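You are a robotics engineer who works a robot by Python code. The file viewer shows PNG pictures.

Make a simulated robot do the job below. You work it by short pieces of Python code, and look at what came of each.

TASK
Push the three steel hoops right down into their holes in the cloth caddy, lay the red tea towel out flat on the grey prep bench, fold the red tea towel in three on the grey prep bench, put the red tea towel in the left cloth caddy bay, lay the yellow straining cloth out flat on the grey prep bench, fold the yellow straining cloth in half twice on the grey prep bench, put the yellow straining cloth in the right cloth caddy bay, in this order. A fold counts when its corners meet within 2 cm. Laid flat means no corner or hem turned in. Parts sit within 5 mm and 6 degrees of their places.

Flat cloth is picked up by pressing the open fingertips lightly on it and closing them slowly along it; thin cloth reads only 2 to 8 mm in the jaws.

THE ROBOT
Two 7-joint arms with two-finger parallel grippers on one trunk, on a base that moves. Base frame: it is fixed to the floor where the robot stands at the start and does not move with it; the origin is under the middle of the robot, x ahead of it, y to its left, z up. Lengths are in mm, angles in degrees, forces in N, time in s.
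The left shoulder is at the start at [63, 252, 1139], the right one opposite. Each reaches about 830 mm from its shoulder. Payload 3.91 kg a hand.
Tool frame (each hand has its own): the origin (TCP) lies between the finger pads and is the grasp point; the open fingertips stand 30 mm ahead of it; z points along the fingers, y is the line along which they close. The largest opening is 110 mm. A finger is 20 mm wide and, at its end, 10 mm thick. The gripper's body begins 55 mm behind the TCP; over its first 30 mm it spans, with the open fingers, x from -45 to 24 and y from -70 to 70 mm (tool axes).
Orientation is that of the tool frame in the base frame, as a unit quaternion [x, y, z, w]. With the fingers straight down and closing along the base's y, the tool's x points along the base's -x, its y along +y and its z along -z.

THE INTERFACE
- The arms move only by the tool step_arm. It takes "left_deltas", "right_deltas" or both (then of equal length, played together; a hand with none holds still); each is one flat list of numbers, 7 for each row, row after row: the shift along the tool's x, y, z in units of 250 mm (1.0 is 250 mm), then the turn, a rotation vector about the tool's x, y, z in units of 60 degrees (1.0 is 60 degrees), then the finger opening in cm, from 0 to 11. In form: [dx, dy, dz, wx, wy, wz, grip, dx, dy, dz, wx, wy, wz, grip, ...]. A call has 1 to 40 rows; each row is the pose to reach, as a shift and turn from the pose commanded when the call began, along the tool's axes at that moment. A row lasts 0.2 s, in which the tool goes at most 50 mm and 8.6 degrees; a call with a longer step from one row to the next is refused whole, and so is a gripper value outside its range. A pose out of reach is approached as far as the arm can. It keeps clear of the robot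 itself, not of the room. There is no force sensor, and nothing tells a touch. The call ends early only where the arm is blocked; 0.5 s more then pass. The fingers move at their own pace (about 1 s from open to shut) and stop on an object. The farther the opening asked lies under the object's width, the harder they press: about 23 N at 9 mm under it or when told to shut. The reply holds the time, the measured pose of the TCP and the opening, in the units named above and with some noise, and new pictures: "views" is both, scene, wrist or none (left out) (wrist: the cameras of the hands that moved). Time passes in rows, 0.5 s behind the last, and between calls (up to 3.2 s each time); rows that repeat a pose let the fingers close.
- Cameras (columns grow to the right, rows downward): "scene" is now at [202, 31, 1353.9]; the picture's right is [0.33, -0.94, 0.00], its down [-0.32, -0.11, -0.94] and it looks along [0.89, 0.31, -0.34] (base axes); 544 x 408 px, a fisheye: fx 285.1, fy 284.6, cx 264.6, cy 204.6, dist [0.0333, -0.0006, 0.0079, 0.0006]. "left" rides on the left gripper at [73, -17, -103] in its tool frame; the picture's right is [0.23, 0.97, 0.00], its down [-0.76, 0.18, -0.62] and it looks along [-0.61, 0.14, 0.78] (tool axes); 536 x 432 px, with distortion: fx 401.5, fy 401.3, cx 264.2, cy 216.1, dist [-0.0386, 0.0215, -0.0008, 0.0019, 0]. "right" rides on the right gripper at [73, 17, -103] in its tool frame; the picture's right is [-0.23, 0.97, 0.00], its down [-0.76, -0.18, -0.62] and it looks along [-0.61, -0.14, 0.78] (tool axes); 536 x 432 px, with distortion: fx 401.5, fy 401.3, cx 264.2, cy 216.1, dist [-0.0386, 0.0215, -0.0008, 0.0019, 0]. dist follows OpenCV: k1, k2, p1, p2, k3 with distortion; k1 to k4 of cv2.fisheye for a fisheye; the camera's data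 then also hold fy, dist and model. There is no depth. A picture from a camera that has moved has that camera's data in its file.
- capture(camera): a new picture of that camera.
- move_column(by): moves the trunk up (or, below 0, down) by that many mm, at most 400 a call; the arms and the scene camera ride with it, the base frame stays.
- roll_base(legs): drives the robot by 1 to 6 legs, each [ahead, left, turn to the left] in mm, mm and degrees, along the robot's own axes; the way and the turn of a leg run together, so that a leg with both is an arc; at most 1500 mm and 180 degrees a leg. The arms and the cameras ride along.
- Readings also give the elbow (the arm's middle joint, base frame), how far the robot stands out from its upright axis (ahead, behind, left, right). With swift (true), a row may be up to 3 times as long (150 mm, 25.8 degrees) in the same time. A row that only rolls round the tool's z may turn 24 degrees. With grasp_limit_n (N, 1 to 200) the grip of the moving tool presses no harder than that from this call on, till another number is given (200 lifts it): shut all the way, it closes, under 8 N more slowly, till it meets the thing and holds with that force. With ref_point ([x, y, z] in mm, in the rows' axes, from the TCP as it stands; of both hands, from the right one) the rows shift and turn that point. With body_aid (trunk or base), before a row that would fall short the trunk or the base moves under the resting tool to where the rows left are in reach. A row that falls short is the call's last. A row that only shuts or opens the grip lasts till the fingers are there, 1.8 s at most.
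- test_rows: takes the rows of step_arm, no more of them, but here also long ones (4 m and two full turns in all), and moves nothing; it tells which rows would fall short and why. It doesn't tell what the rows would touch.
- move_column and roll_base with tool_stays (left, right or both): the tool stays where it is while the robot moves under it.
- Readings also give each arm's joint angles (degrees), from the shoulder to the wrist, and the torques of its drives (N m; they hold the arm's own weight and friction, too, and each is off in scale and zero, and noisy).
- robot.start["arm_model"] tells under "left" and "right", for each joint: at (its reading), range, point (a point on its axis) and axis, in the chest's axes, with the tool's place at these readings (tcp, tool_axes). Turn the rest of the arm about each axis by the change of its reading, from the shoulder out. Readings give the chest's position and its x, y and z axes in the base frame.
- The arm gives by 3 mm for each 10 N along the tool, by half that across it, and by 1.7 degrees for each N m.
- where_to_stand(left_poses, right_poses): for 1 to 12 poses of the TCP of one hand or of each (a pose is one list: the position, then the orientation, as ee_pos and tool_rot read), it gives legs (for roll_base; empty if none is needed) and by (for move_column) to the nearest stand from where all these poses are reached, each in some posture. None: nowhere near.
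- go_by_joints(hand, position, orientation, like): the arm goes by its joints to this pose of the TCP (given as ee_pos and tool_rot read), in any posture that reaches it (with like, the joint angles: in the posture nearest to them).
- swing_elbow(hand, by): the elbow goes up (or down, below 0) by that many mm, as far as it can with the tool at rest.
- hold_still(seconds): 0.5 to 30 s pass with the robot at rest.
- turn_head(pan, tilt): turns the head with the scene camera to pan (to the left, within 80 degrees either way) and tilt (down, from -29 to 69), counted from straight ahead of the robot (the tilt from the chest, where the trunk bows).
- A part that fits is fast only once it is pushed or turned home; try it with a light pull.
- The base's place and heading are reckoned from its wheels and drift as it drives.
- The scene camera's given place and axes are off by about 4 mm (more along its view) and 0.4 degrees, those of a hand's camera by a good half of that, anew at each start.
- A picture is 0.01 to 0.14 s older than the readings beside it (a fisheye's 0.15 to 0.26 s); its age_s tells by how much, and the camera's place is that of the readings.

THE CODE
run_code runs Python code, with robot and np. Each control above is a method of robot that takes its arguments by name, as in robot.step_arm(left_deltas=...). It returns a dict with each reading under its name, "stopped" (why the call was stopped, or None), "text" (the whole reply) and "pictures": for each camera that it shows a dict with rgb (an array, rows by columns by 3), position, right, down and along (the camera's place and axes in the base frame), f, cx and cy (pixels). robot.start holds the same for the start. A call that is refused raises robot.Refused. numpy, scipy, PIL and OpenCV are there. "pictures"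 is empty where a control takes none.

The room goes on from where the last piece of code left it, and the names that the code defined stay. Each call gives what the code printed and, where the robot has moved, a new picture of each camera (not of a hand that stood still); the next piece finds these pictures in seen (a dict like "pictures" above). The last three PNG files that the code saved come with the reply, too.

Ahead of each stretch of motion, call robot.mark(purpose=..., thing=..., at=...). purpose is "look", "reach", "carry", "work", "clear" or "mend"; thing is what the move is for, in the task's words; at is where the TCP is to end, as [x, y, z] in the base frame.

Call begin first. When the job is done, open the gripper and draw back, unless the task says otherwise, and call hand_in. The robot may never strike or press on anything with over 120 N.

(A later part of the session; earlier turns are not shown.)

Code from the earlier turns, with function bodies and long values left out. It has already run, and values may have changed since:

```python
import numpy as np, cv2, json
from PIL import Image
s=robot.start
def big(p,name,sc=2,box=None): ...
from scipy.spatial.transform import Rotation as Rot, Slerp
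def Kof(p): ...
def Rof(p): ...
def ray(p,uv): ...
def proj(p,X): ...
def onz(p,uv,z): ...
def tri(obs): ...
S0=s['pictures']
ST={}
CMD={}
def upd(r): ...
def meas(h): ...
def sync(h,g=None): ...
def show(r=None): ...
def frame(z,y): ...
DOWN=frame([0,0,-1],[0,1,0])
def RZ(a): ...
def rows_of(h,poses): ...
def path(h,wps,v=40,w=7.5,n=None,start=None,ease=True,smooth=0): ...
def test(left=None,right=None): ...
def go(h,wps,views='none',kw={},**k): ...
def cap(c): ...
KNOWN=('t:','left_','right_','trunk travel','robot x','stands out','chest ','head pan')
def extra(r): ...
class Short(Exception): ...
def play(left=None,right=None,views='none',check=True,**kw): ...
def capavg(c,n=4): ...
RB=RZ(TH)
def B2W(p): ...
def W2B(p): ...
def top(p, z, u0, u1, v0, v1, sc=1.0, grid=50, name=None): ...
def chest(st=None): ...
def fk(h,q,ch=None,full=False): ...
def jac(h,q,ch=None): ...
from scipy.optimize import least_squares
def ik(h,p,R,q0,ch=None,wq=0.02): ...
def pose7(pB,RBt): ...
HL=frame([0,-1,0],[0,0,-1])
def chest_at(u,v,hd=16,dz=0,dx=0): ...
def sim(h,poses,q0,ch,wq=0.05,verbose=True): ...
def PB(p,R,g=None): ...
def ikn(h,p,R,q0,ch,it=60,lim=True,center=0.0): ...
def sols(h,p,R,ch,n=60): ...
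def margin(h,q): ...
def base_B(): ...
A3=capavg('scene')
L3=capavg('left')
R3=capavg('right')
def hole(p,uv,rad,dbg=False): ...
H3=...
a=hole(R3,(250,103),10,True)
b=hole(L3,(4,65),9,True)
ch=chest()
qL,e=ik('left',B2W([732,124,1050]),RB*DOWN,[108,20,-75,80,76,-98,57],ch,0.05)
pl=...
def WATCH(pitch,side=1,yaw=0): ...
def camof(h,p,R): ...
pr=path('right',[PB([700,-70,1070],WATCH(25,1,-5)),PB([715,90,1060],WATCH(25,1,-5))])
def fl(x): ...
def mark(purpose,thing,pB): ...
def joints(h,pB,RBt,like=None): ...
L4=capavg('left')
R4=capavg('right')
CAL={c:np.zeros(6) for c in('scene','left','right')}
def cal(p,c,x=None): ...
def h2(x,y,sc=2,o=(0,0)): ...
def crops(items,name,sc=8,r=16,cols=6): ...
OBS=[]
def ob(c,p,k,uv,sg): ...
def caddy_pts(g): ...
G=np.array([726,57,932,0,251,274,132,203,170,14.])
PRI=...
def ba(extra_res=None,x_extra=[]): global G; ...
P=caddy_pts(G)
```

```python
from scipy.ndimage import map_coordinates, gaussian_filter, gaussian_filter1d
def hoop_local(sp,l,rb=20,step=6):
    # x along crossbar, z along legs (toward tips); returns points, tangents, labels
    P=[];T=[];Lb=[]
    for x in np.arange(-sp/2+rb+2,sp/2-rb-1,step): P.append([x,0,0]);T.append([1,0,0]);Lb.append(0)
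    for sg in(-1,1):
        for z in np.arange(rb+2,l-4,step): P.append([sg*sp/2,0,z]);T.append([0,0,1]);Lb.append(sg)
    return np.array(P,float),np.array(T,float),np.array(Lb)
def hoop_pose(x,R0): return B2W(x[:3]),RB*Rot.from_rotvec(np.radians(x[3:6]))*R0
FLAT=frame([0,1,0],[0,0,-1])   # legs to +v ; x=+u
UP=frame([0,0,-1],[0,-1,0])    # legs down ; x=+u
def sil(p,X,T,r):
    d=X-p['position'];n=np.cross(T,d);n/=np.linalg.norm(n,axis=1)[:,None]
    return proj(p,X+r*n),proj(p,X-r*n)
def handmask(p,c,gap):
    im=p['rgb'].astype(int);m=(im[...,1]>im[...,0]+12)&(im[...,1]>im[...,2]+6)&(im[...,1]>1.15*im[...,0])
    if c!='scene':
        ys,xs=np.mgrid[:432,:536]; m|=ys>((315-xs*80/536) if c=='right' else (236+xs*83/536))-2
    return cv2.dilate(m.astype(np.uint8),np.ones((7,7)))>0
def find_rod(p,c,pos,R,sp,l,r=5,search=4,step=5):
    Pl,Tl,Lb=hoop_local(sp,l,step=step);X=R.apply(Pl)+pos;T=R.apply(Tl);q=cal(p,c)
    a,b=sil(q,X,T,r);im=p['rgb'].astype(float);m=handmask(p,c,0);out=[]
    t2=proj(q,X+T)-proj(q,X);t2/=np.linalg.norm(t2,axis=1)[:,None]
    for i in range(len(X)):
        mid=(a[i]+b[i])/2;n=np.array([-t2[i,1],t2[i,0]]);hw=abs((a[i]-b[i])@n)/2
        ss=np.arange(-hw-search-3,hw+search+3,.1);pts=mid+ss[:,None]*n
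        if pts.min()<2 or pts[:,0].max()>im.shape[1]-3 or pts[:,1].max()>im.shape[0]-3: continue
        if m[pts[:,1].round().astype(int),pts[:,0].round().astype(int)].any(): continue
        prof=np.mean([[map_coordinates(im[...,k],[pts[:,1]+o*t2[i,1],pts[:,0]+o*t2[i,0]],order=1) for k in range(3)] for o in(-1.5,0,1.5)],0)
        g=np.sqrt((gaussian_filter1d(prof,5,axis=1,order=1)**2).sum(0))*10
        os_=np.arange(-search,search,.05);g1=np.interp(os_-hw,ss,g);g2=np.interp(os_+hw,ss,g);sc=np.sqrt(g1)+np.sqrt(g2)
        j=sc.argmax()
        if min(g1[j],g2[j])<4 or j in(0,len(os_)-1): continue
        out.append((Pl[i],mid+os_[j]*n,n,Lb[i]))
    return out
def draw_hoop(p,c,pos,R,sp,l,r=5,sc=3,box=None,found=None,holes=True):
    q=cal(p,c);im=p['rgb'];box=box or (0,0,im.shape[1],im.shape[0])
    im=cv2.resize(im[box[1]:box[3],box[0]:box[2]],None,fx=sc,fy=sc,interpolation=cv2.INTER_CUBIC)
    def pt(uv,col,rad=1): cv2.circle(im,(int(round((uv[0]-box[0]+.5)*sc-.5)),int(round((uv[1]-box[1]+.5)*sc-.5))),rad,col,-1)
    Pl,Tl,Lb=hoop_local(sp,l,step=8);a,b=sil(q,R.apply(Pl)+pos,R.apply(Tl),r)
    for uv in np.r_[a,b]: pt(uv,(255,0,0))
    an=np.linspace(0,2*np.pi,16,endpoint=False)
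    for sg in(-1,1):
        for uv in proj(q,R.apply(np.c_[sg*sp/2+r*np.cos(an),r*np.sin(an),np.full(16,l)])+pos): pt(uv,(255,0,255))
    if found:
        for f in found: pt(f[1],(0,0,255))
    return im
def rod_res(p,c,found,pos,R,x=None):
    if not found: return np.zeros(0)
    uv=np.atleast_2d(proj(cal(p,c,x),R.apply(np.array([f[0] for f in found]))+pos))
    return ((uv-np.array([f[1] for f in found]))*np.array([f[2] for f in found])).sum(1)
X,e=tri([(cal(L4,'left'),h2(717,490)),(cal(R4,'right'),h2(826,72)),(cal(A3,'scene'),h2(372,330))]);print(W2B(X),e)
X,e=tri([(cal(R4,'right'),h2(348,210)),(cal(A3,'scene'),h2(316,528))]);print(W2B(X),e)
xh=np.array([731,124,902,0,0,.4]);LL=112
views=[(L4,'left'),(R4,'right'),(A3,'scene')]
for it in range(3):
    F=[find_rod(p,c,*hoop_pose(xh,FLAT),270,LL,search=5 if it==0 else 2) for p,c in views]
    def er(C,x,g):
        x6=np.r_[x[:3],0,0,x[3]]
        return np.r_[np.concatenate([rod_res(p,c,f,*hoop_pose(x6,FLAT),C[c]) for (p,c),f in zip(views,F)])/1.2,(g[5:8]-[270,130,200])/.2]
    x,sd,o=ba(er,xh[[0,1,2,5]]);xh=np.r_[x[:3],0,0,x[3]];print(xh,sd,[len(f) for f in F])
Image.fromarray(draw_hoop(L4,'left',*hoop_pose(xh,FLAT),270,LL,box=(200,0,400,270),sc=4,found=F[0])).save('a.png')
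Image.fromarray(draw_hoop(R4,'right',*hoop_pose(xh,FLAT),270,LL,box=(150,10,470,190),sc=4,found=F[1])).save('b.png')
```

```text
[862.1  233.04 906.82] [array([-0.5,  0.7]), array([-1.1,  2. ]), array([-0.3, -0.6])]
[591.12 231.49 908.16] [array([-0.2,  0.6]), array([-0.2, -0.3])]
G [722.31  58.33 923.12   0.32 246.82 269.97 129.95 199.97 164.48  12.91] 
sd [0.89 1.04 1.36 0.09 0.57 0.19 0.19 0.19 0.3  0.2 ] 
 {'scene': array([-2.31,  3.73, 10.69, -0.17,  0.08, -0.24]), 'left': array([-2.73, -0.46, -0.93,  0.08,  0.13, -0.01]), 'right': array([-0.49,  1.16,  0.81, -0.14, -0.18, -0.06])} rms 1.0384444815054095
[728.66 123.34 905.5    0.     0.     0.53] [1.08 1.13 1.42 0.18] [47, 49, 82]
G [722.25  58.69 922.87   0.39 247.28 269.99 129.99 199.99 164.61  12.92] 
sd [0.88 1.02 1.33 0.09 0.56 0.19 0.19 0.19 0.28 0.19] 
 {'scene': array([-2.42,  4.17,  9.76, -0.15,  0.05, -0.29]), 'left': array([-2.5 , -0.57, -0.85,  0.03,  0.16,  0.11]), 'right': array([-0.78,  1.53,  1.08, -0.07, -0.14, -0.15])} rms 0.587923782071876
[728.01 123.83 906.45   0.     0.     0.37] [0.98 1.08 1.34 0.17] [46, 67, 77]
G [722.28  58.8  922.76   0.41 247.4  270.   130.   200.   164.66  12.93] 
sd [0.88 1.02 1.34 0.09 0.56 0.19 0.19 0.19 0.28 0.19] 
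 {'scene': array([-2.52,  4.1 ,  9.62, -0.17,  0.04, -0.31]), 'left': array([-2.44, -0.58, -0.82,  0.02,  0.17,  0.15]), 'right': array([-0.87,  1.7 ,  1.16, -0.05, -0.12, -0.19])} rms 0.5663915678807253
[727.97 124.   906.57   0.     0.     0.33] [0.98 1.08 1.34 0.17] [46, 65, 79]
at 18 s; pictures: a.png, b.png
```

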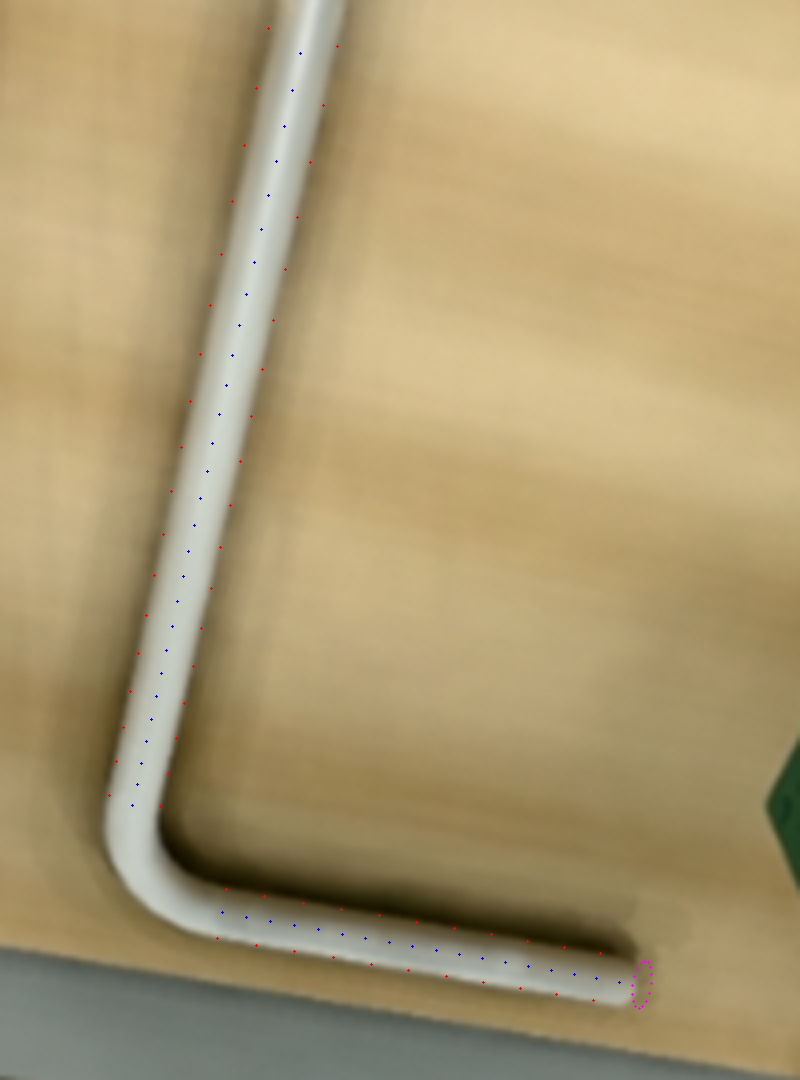

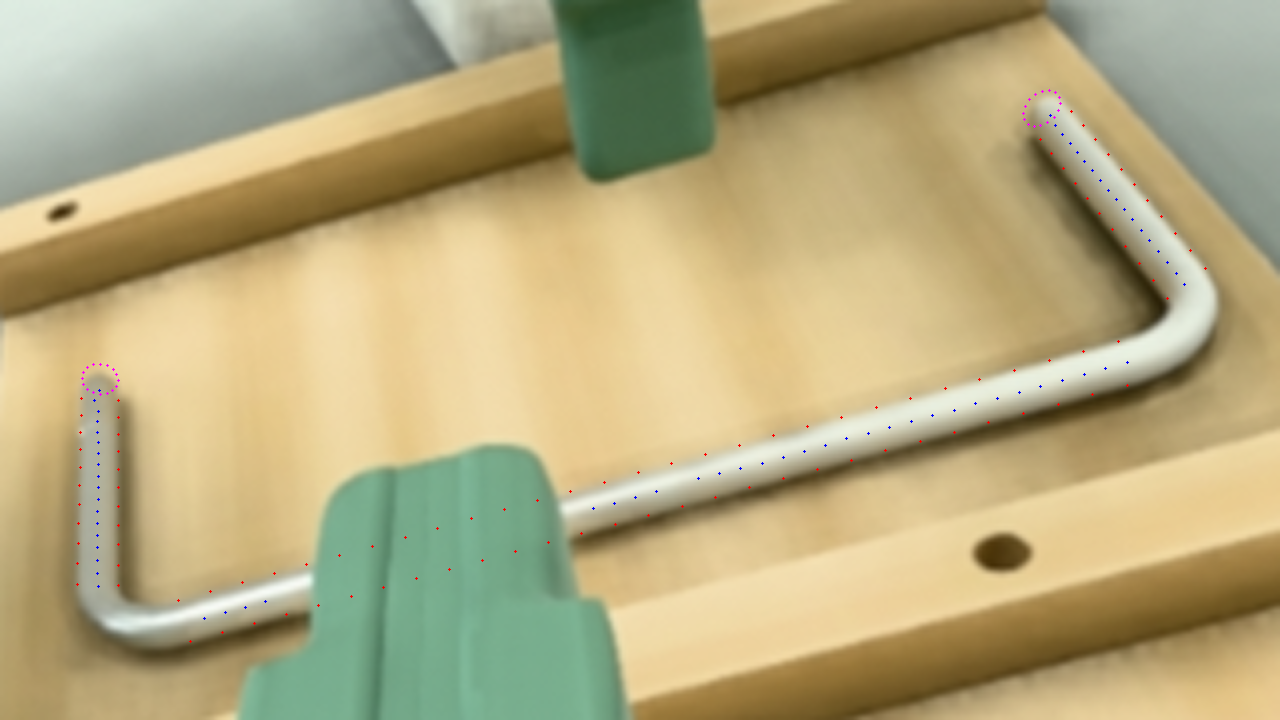

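```python
LL=108.5
def mB(h):
    p,R=meas(h);return W2B(p)
def eB(h):
    p,R=meas(h);return W2B(p-CMD[h][0]),np.degrees(W2B((R*CMD[h][1].inv()).as_rotvec()))
def brief(h): print(h,'at',mB(h),'err',*eB(h),'gap',ST[h+'_finger_gap'],'tq',ST[h+'_joint torques'])
GR=RZ(.35)*DOWN
mark('reach','large steel hoop',[728,124,932])
pl=path('left',[PB([728,124,965],GR,34)],v=30)[:-1]
pl+=path('left',[PB([728,124,945],GR,30),PB([728,124,936],GR,30)],start=pl[-1],v=12)
play(left=pl);brief('left')
L5=capavg('left');R5=capavg('right')
Image.fromarray(draw_hoop(L5,'left',*hoop_pose(xh,FLAT),270,LL,sc=2)).save('a.png')
Image.fromarray(draw_hoop(R5,'right',*hoop_pose(xh,FLAT),270,LL,box=(150,10,470,190),sc=4)).save('b.png')
```

```text
NOTE ["left joints allow a turn about the tool's z of: [230.0, -110.0]"]
left at [727.41 123.48 936.5 ] err [-0.59 -0.52  0.5 ] [ 0.27  0.31 -0.02] gap 30.3 tq [29.08, -0.1, 6.69, 0.92, 0.01, 0.17, 0.03]
at 21 s; pictures: scene, left, a.png, b.png
```

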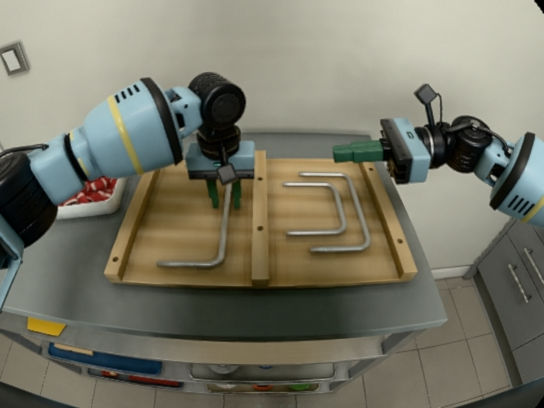

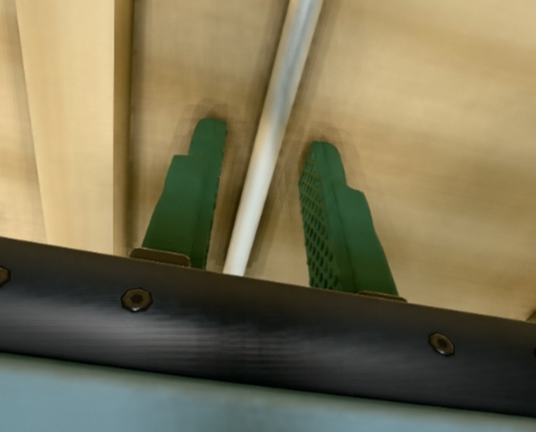

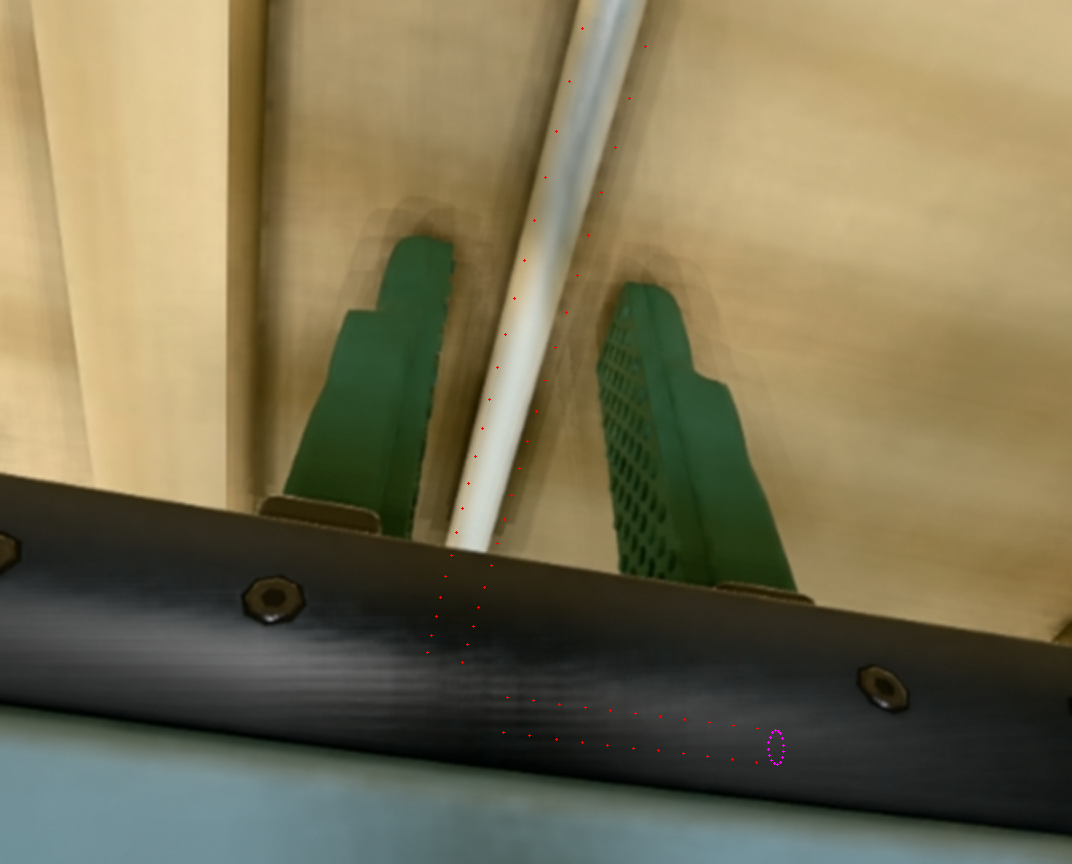

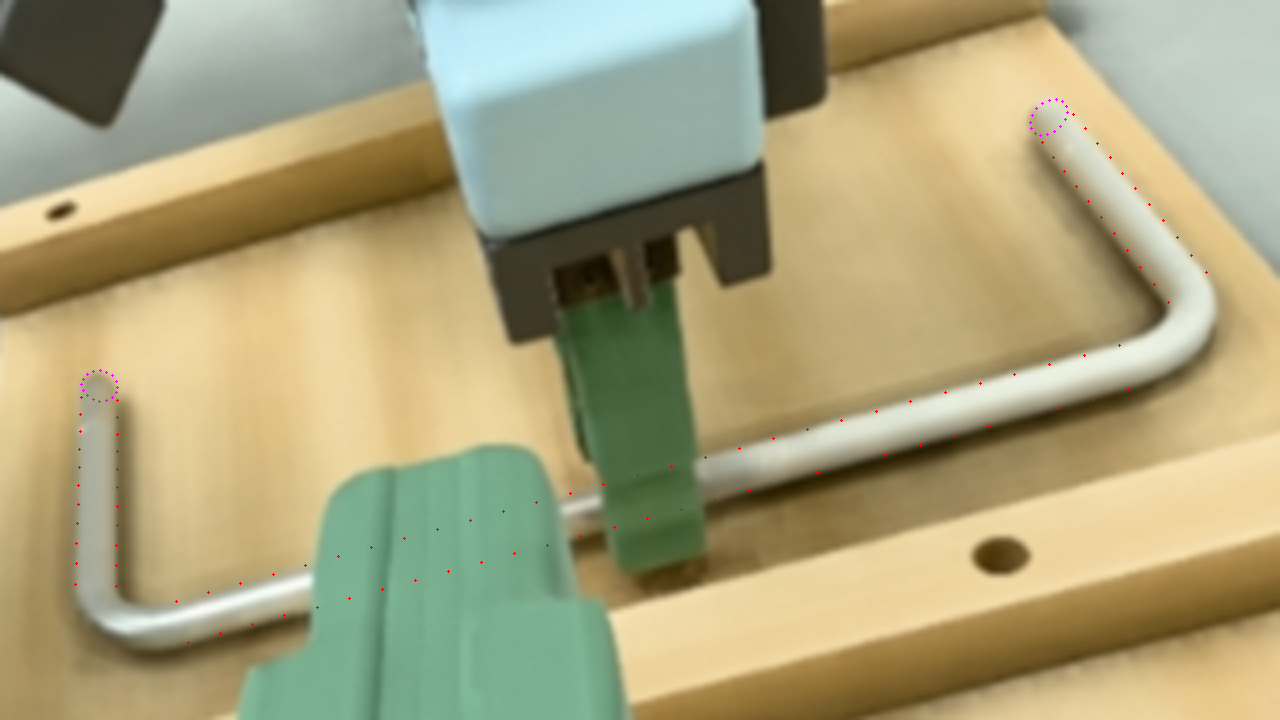

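```python
for z in(932,930,928.5):
    go('left',[PB([728,123.6,z],GR,22)],n=2);brief('left')
    if eB('left')[0][2]>1.3: break
```

```text
NOTE ["left joints allow a turn about the tool's z of: [230.0, -110.0]"]
left at [729.5  123.51 932.7 ] err [ 1.5  -0.09  0.7 ] [ 0.27  0.31 -0.02] gap 22.2 tq [29.64, -0.49, 6.76, 1.02, 0.14, 0.09, 0.02]
NOTE ["left joints allow a turn about the tool's z of: [230.0, -110.0]"]
left at [727.91 123.03 931.4 ] err [-0.09 -0.57  1.4 ] [ 0.27  0.31 -0.02] gap 22.2 tq [28.82, -0.59, 6.43, 0.7, -0.03, 0.25, 0.0]
at 22 s; pictures: scene, left
```

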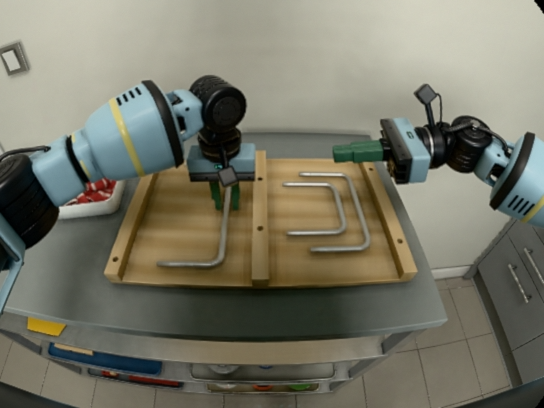

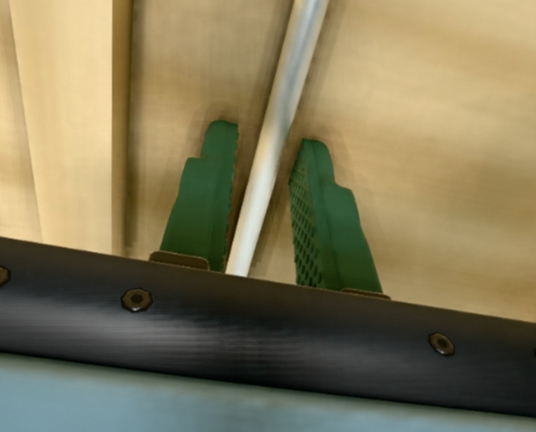

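```python
KNOWN=KNOWN+('left joints allow','right joints allow')
rs=[robot.capture(camera='right') for _ in range(6)]
print(rs[0].keys())
for r in rs: print(r.get('left_ee_pos'),r.get('left_tool_rot'),r.get('left_joint torques'),r.get('left_joint angles'),r.get('t'),r['pictures']['right']['position'])
R6=capavg('right')
big(R6,'a.png',8,(270,100,370,180))
```

```text
dict_keys(['stopped', 'text', 'taken', 'pictures'])
None None None None None [ 719.6   32.7 1152.7]
None None None None None [ 719.6   32.7 1152.7]
None None None None None [ 719.6   32.7 1152.7]
None None None None None [ 719.6   32.7 1152.7]
None None None None None [ 719.6   32.7 1152.7]
None None None None None [ 719.6   32.7 1152.7]
at 22 s; pictures: a.png
```

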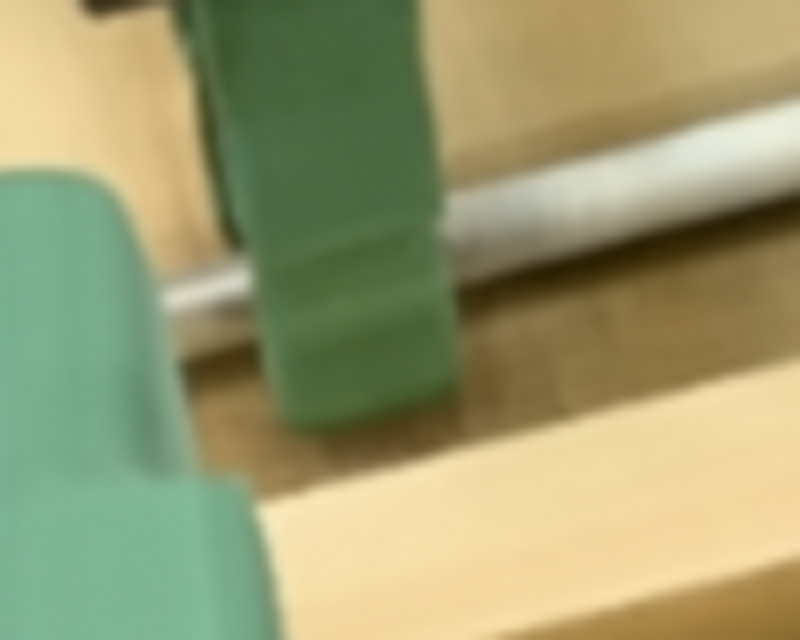

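```python
MNT={}
def mount(h,lst):
    Rs=Rot.from_matrix([ (R.inv().as_matrix()@Rof(p)) for p,(t,R) in lst]).mean()
    ts=[ (Rot.from_matrix(Rof(p))*Rs.inv()).inv().apply(p['position']-t) for p,(t,R) in lst]
    print(h,np.array(ts),Rs.as_matrix().T.round(4).tolist());MNT[h]=(np.mean(ts,0),Rs)
L6=capavg('left')
s0=lambda h:(np.array(s[h+'_ee_pos']),Rot.from_quat(s[h+'_tool_rot']))
mount('left',[(S0['left'],s0('left')),(L6,meas('left')),(L3,(np.array([359.7,625,1135.1]),frame([.002,0,-1],[-.267,.964,0]))),(L4,(np.array([669.2,321.3,1050.5]),frame([-.002,-.002,-1],[-.273,.962,-.002])))])
mount('right',[(S0['right'],s0('right')),(R6,meas('right')),(R3,(np.array([595.4,-15.7,1125.7]),frame([-.001,-.002,-1],[-.522,.853,-.001]))),(R4,(np.array([685.6,112.7,1059.3]),frame([-.186,.959,-.211],[.982,.19,-.002])))])
def tcp(h,p=None):
    p=p or cap(h);R=Rot.from_matrix(Rof(p))*MNT[h][1].inv();return p['position']-R.apply(MNT[h][0]),R
for p in(L4,L5,L6): print(W2B(tcp('left',p)[0]))
def err(h,p=None):
    t,R=tcp(h,p);return W2B(t-CMD[h][0]),np.degrees(W2B((R*CMD[h][1].inv()).as_rotvec()))
def brief(h):
    p=cap(h);print(h,'at',W2B(tcp(h,p)[0]),'err',*err(h,p),'gap',ST[h+'_finger_gap'],'tq',ST[h+'_joint torques'])
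brief('left');brief('right')
```

```text
left [[  73.37  -16.95 -103.06]
 [  72.23  -16.44 -103.39]
 [  73.63  -18.69 -102.7 ]
 [  73.64  -15.89 -103.65]] [[0.2269, 0.9739, 0.0006], [-0.7614, 0.1778, -0.6234], [-0.6073, 0.141, 0.7819]]
right [[  72.33   17.4  -102.05]
 [  73.84   17.32 -102.39]
 [  71.49   17.97 -101.96]
 [  72.93   17.9  -103.73]] [[-0.2276, 0.9737, 0.0003], [-0.7618, -0.1779, -0.623], [-0.6065, -0.142, 0.7823]]
[ 731.42  125.5  1050.95]
[727.75 123.9  936.34]
[728.89 123.58 931.59]
left at [728.89 123.58 931.59] err [ 0.89 -0.02  1.59] [ 0.27  0.15 -0.18] gap 22.2 tq [28.82, -0.59, 6.43, 0.7, -0.03, 0.25, 0.0]
right at [ 690.76  -80.91 1059.94] err [ 0.76 -0.91 -0.06] [-0.26  0.   -0.12] gap 0.0 tq [18.01, 1.81, 9.04, 0.8, 0.73, -0.18, 0.05]
at 22 s; pictures: none, as the robot has not moved
```

```python
def RX(a): return Rot.from_euler('x',a,degrees=True)
def RY(a): return Rot.from_euler('y',a,degrees=True)
def grip(h,g,n=1,**kw):
    p,R,_=CMD[h];return play(**{h:[(p,R,g)]*n},**kw)
mark('reach','large steel hoop',[728,123.6,931])
play(left=[(B2W([728,123.6,931]),RB*GR,14),(B2W([728,123.6,931]),RB*GR,0),(B2W([728,123.6,931]),RB*GR,0)]);brief('left')
L7=capavg('left',2)
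mark('carry','large steel hoop',[722,330,1040])
go('left',[PB([728,129,960],RZ(.35)*RX(-8)*DOWN)],v=12,w=4);brief('left')
L8=capavg('left',2);R8=capavg('right',2)
big(L8,'a.png');big(R8,'b.png')
```

```text
left at [729.01 123.57 932.07] err [ 1.01 -0.03  1.07] [ 0.22  0.15 -0.17] gap 8.8 tq [30.13, -0.33, 7.01, 0.75, 0.03, 0.05, 0.0]
left at [727.74 130.71 961.57] err [-0.26  1.71  1.57] [-0.1   0.13 -0.08] gap 8.8 tq [29.46, 0.21, 7.05, 1.47, 0.1, 0.2, 0.06]
at 24 s; pictures: scene, left, a.png, b.png
```

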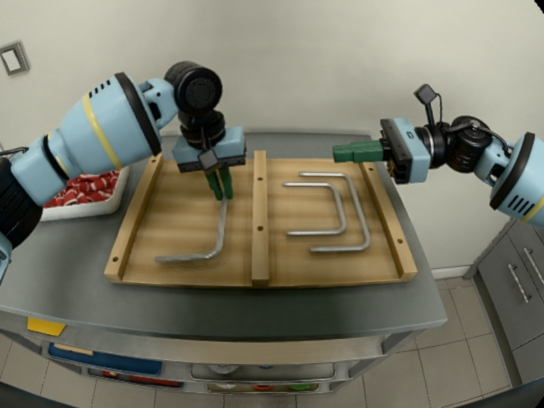

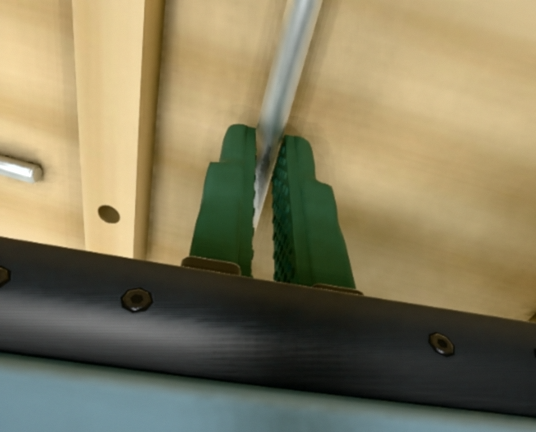

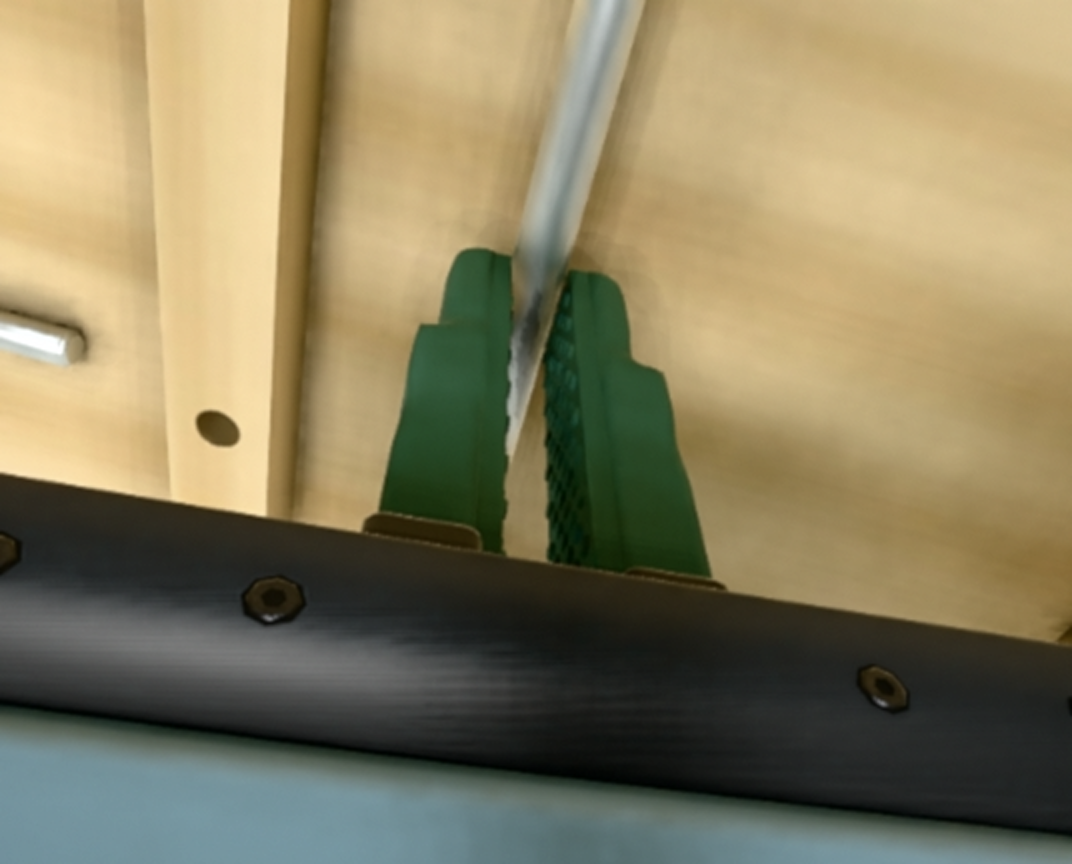

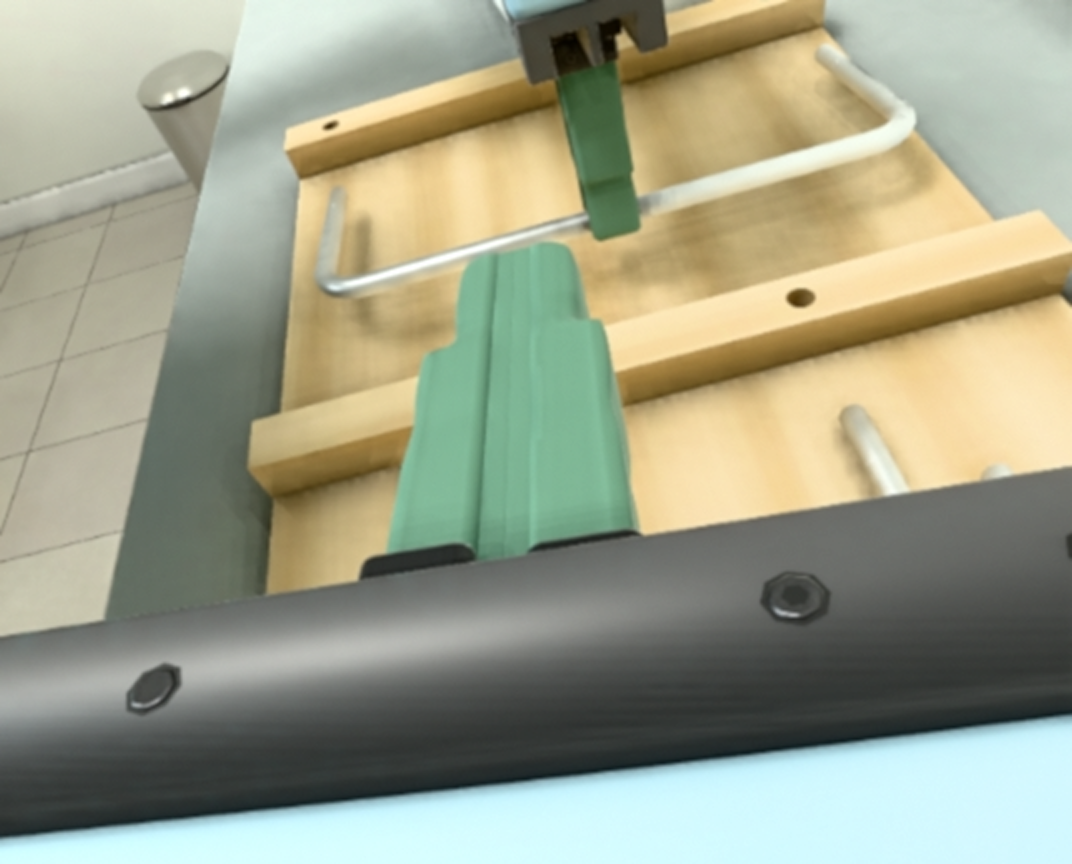

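```python
def fit_hoop(views,pos,R,sp,l=None,searches=(6,3,2),wt={'scene':1.,'left':1.,'right':1.},prior=(5,5,5,5,5,5),r=4.7,skip=None):
    l=l or LL; pos0,R0=pos.copy(),R; x=np.zeros(6)
    def P(x): return pos0+B2W(x[:3]),RB*Rot.from_rotvec(np.radians(x[3:]))*RB.inv()*R0
    for se in searches:
        F=[find_rod(p,c,*P(x),sp,l,r=r,search=se if c!='scene' else max(1.5,se/2),step=4) for p,c in views]
        if skip: F=[[f for f in Ff if not skip(c,f)] for (p,c),Ff in zip(views,F)]
        def f(x): return np.r_[np.concatenate([rod_res(p,c,f,*P(x))*wt[c]/.4 for (p,c),f in zip(views,F)]),x/np.array(prior)]
        o=least_squares(f,x,loss='cauchy',f_scale=1.2);x=o.x
    sd=np.sqrt(np.diag(np.linalg.inv(o.jac.T@o.jac)))
    print('fit dx',x,'sd',sd,'n',[len(f) for f in F],'med',np.median(np.abs(o.fun))*.4)
    return *P(x),F
def tips(pos,R,sp,l=None): return W2B(R.apply([[-sp/2,0,l or LL],[sp/2,0,l or LL]])+pos)
def rel(h,pos,R):
    p,Rt,_=CMD[h];return Rt.inv().apply(pos-p),Rt.inv()*R
def held(h,rl,pose=None):
    p,Rt=(pose or CMD[h])[:2];return p+Rt.apply(rl[0]),Rt*rl[1]
pos,R=hoop_pose(xh,FLAT)
Rt=RB*GR;RL=(Rt.inv().apply(pos-B2W([728,123.6,931.5])),Rt.inv()*R);print(RL[0])
A8=capavg('scene')
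pos,R,F=fit_hoop([(R8,'right'),(A8,'scene'),(L8,'left')],*held('left',RL),270)
print(W2B(pos),tips(pos,R,270))
Image.fromarray(draw_hoop(R8,'right',pos,R,270,LL,box=(150,10,470,190),sc=4,found=F[0])).save('b.png')
```

```text
[ 0.02  0.4  24.93]
fit dx [ 0.1  -0.89  0.54 -0.21  0.18  0.71] sd [0.23 0.16 0.2  0.21 0.09 0.15] n [77, 47, 9] med 0.19176997645781899
[728.09 125.03 935.8 ] [[591.11 229.93 920.72]
 [861.06 234.86 919.89]]
at 24 s; pictures: b.png
```

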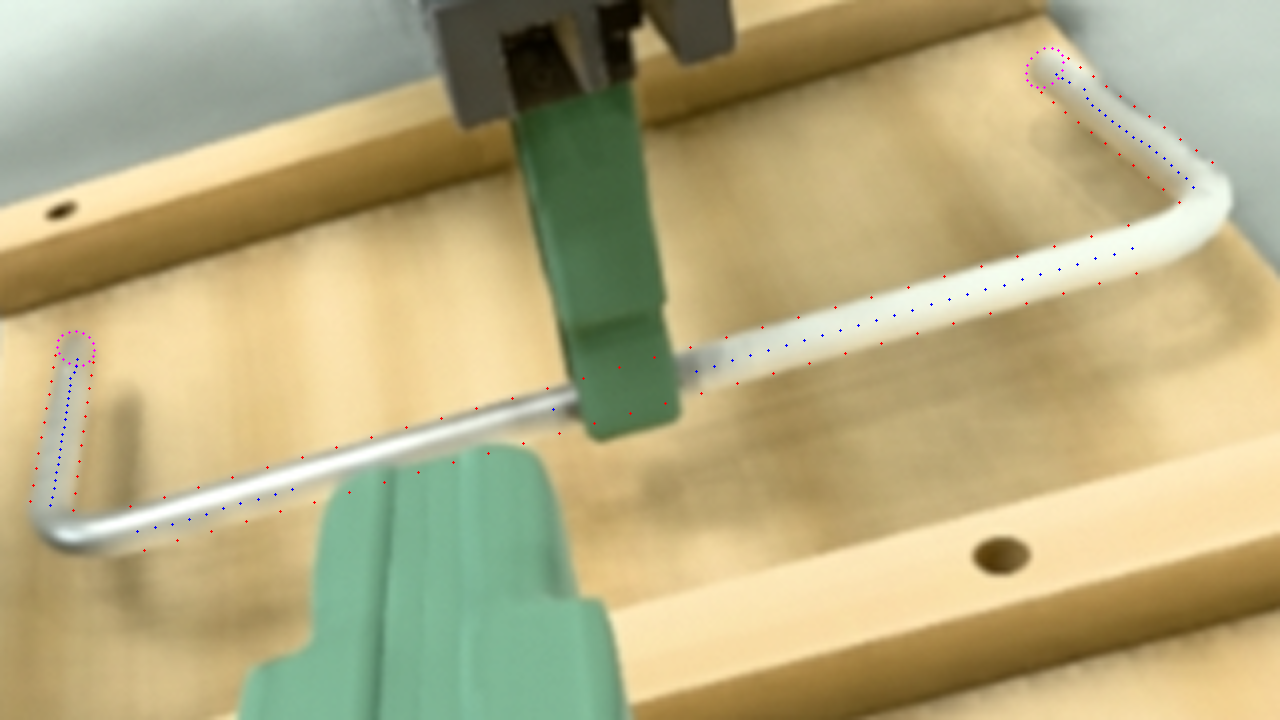

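```python
RL=rel('left',pos,R)
def holesB(n):
    P=caddy_pts(G);return W2B(np.array([P[n+'n'],P[n+'f']]))
def tool_for(rl,tipB,RhB,g=0,l=None):
    Rh=RB*RhB;pos=B2W(tipB)-Rh.apply([0,0,l or LL]);Rt=Rh*rl[1].inv();return (pos-Rt.apply(rl[0]),Rt,g)
HLc=holesB('L').mean(0);print(holesB('L'))
YW=RZ(G[3])
wp=[tool_for(RL,[725,240,938],YW*RX(-25)*FLAT),tool_for(RL,[723,268,948],YW*RX(-55)*FLAT),tool_for(RL,[721,298,945],YW*RX(-82)*FLAT),tool_for(RL,HLc+[0,0,14],YW*UP),tool_for(RL,HLc+[0,0,6],YW*UP)]
pl=path('left',wp,v=28,w=6.5,smooth=1);print(len(pl),W2B(pl[-1][0]))
Rw=WATCH(10,1,-2)
c=camof('right',B2W([712,110,1035]),RB*Rw);print(W2B(c['position']),proj(c,B2W(np.r_[holesB('L'),holesB('L')+[0,0,110]])).round(0).tolist())
pr=[tuple(CMD['right'])]*5+path('right',[PB([712,110,1035],Rw)],n=len(pl)-5)
print(test(left=pl,right=pr))
```

```text
[[585.53 305.23 922.76]
 [855.52 307.15 922.76]]
14 [ 720.26  330.7  1036.79]
[ 725.89   20.7  1124.78] [[138.0, 157.0], [449.0, 83.0], [67.0, 39.0], [469.0, -75.0]]
every row is in reach
at 24 s; pictures: scene
```

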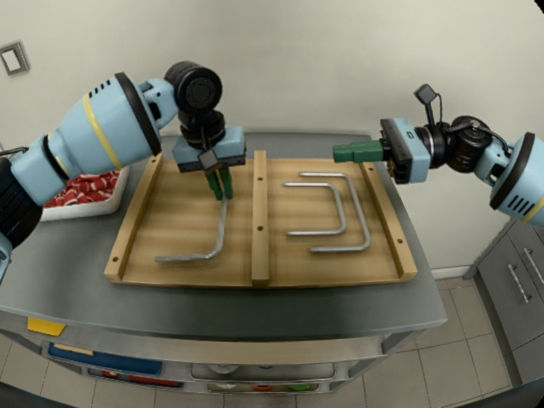

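```python
Rw=WATCH(3,1,-2)
pr=[tuple(CMD['right'])]*5+path('right',[PB([712,115,1040],Rw)],n=len(pl)-5)
mark('carry','large steel hoop',W2B(pl[-1][0]))
play(left=pl,right=pr);show()
A9=capavg('scene',6);R9=capavg('right');L9=capavg('left',2)
pos,R,F=fit_hoop([(R9,'right'),(A9,'scene'),(L9,'left')],*held('left',RL),270)
print(W2B(pos),tips(pos,R,270)-holesB('L'))
Image.fromarray(draw_hoop(R9,'right',pos,R,270,LL,box=(40,0,500,240),sc=3,found=F[0])).save('b.png')
Image.fromarray(draw_hoop(A9,'scene',pos,R,270,LL,box=(60,90,220,290),sc=5,found=F[1])).save('a.png')
```

```text
left [ 602.9  514.9 1037.3] z [0.287, -0.958, -0.002] y [0.015, 0.006, -1.0] gap 8.8 err [ 1.7  -1.52  0.51] rerr 0.3
   q [75.0, 46.6, -34.4, 69.7, 144.9, -82.4, 9.1] tq [25.39, 8.33, 5.82, 3.5, 1.62, 0.42, 0.08] elb [250.3, 627.7, 1003.2]
right [ 654.   306.4 1040. ] z [-0.242, 0.969, -0.052] y [0.97, 0.242, -0.002] gap 0.0 err [ 1.28 -0.4  -0.  ] rerr 0.1
   q [99.4, 24.5, -80.2, 82.4, -22.2, 32.2, -83.8] tq [21.35, 0.73, 8.26, 2.37, 0.52, -0.14, 0.06] elb [577.9, -160.6, 1057.5]
t 27.5 stopped None base [128.4, 93.8, 15.6] chest [171.4, 103.6, 1150.9] trunk [-405.0, 109.0] out [619.0, 289.0, 559.0, 436.0]
fit dx [-0.33 -1.39  0.97 -1.69 -0.95  0.47] sd [0.21 0.29 0.17 0.24 0.1  0.08] n [62, 72, 0] med 0.2576692317661607
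[ 720.19  304.8  1038.23] [[ 1.51 -5.72  4.83]
 [ 1.45 -3.44  9.23]]
at 27 s; pictures: scene, right, left, b.png, a.png
```

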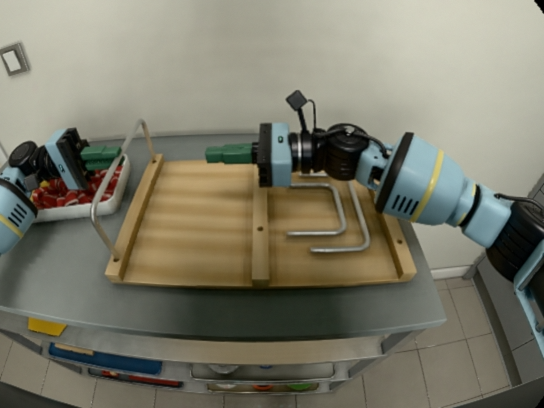

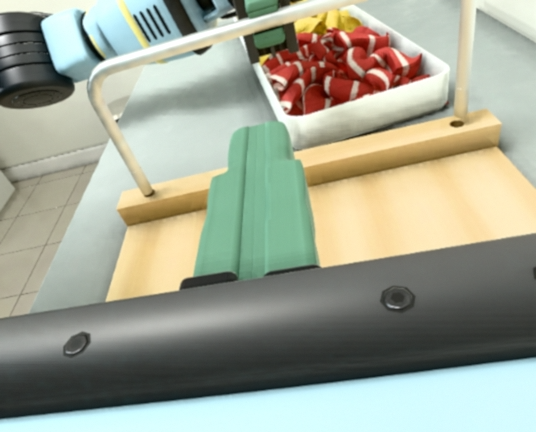

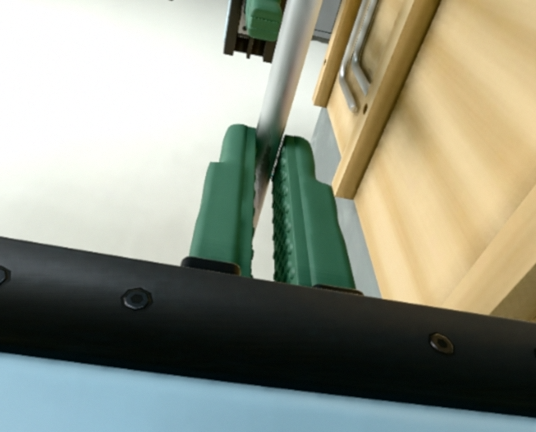

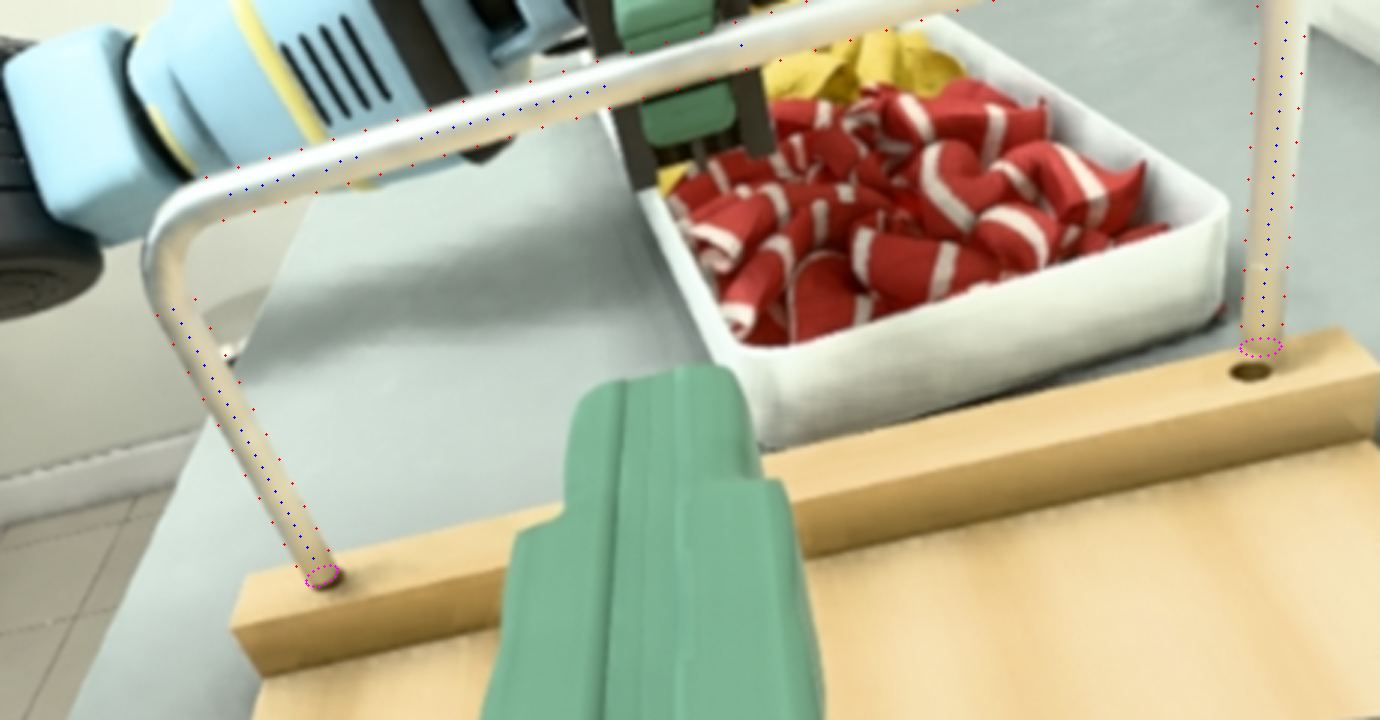

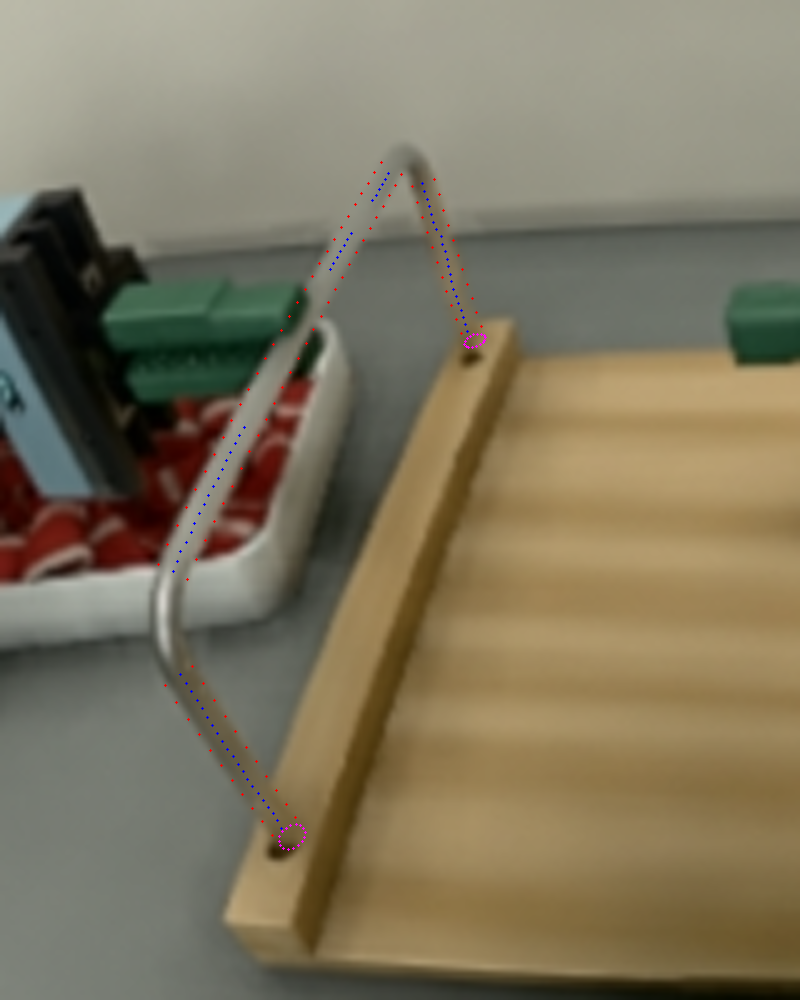

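```python
def rail_edges(step=8):
    P=caddy_pts(G);X=[];T=[]
    for n in 'LMR':
        for a,b,st in((n+'n+',n+'f+',step),(n+'n-',n+'f-',step),(n+'n+',n+'n-',4),(n+'f+',n+'f-',4)):
            a,b=P['c'+a],P['c'+b];L=np.linalg.norm(b-a)
            for t in np.arange(5,L-4,st): X.append(a+(b-a)*t/L);T.append((b-a)/L)
    return np.array(X),np.array(T)
def register(p,c,holes=None,verbose=True):
    X,T=rail_edges();im=p['rgb'].astype(float);m=handmask(p,c,0);x=np.zeros(6);P=caddy_pts(G)
    wood=(im[...,0]>im[...,2]*1.25)&(im[...,0]>im[...,1])&(im[...,0]<1.5*im[...,1]);wood=cv2.dilate(wood.astype(np.uint8),np.ones((3,3)))>0
    HO=[]
    for k in holes or []:
        q=cal(p,c);uv=proj(q,P[k]);rad=5.5*q['f']/np.linalg.norm(P[k]-q['position'])
        HO.append((k,hole(p,uv,rad*1.25+1.3)))
    for se in(3,1.5):
        q=cal(cal(p,c,x),c);uv=proj(q,X);t2=proj(q,X+T)-uv;t2/=np.linalg.norm(t2,axis=1)[:,None];E=[]
        front=((X-q['position'])@q['along'])/np.linalg.norm(X-q['position'],axis=1)>(.7 if c!='scene' else 0)
        for i in range(len(X)):
            if not front[i] or uv[i].min()<7 or uv[i,0]>im.shape[1]-8 or uv[i,1]>im.shape[0]-8: continue
            if m[int(uv[i,1]),int(uv[i,0])] or not wood[int(round(uv[i,1])),int(round(uv[i,0]))]: continue
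            n=np.array([-t2[i,1],t2[i,0]]);ss=np.arange(-se-2,se+2,.1);pts=uv[i]+ss[:,None]*n
            prof=np.mean([[map_coordinates(im[...,k],[pts[:,1]+o*t2[i,1],pts[:,0]+o*t2[i,0]],order=1) for k in range(3)] for o in(-1,0,1)],0)
            g=np.sqrt((gaussian_filter1d(prof,5,axis=1,order=1)**2).sum(0))*10;g[np.abs(ss)>se]=0;j=g.argmax()
            if g[j]>12 and abs(ss[j])<se-.15: E.append((X[i],pts[j],n))
        Xe,Ue,Ne=[np.array(a) for a in zip(*E)]
        def f(x):
            q=cal(cal(p,c,x),c);r=list(((proj(q,Xe)-Ue)*Ne).sum(1)/1.0)
            for k,u in HO: r+=list((proj(q,P[k])-u)/.15)
            return np.r_[r,x/[1,1,1,.15,.15,.15]]
        o=least_squares(f,x,loss='cauchy',f_scale=1.2);x=o.x
    q=cal(p,c,x)
    if verbose: print('reg',c,x,'n',len(E),'med',np.median(np.abs(o.fun[:len(E)])).round(2),[(k,(proj(cal(q,c),P[k])-u).round(1).tolist()) for k,u in HO])
    return q
def zoom_tips(views,pos,R,sp,n,name='a.png',sc=9,r=17):
    rows=[];P=caddy_pts(G);an=np.linspace(0,2*np.pi,20,endpoint=False)
    for p,c in views:
        ims=[]
        for e in'nf':
            q=cal(p,c);uv=proj(q,P[n+e]+[0,0,6]);x0=int(np.clip(uv[0]-r,0,p['rgb'].shape[1]-2*r));y0=int(np.clip(uv[1]-r,0,p['rgb'].shape[0]-2*r));box=(x0,y0,x0+2*r,y0+2*r)
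            im=draw_hoop(p,c,pos,R,sp,LL,r=4.7,sc=sc,box=box)
            for w in proj(q,P[n+e]+5.3*np.c_[np.cos(an),np.sin(an),0*an]): cv2.circle(im,(int(round((w[0]-x0+.5)*sc-.5)),int(round((w[1]-y0+.5)*sc-.5))),1,(0,255,255),-1)
            ims+=[im,cv2.resize(p['rgb'][y0:y0+2*r,x0:x0+2*r],None,fx=sc,fy=sc,interpolation=cv2.INTER_CUBIC)]
        rows.append(np.hstack(ims))
    Image.fromarray(np.vstack(rows)).save(name)
R9r=register(R9,'right',['Lf']);A9r=register(A9,'scene',['Mn','Rn'])
pos,R,F=fit_hoop([(R9r,'right'),(A9r,'scene')],pos,R,270,searches=(3,2,2))
print(W2B(pos),tips(pos,R,270)-holesB('L'))
zoom_tips([(R9r,'right'),(A9r,'scene')],pos,R,270,'L')
```

```text
reg right [-0.58 -0.6   1.76 -0.   -0.06  0.1 ] n 70 med 0.27 [('Lf', [-0.0, 0.7])]
reg scene [-0.01 -0.15  0.52  0.01  0.01  0.03] n 182 med 0.12 [('Mn', [-0.1, 0.0]), ('Rn', [-0.5, 0.6])]
fit dx [ 0.05 -0.42  0.03  0.88  0.25  0.32] sd [0.16 0.28 0.17 0.27 0.1  0.08] n [62, 71] med 0.2497872079715204
[ 720.24  304.38 1038.26] [[ 1.11 -5.19  5.36]
 [ 1.04 -1.46  8.67]]
at 27 s; pictures: a.png
```

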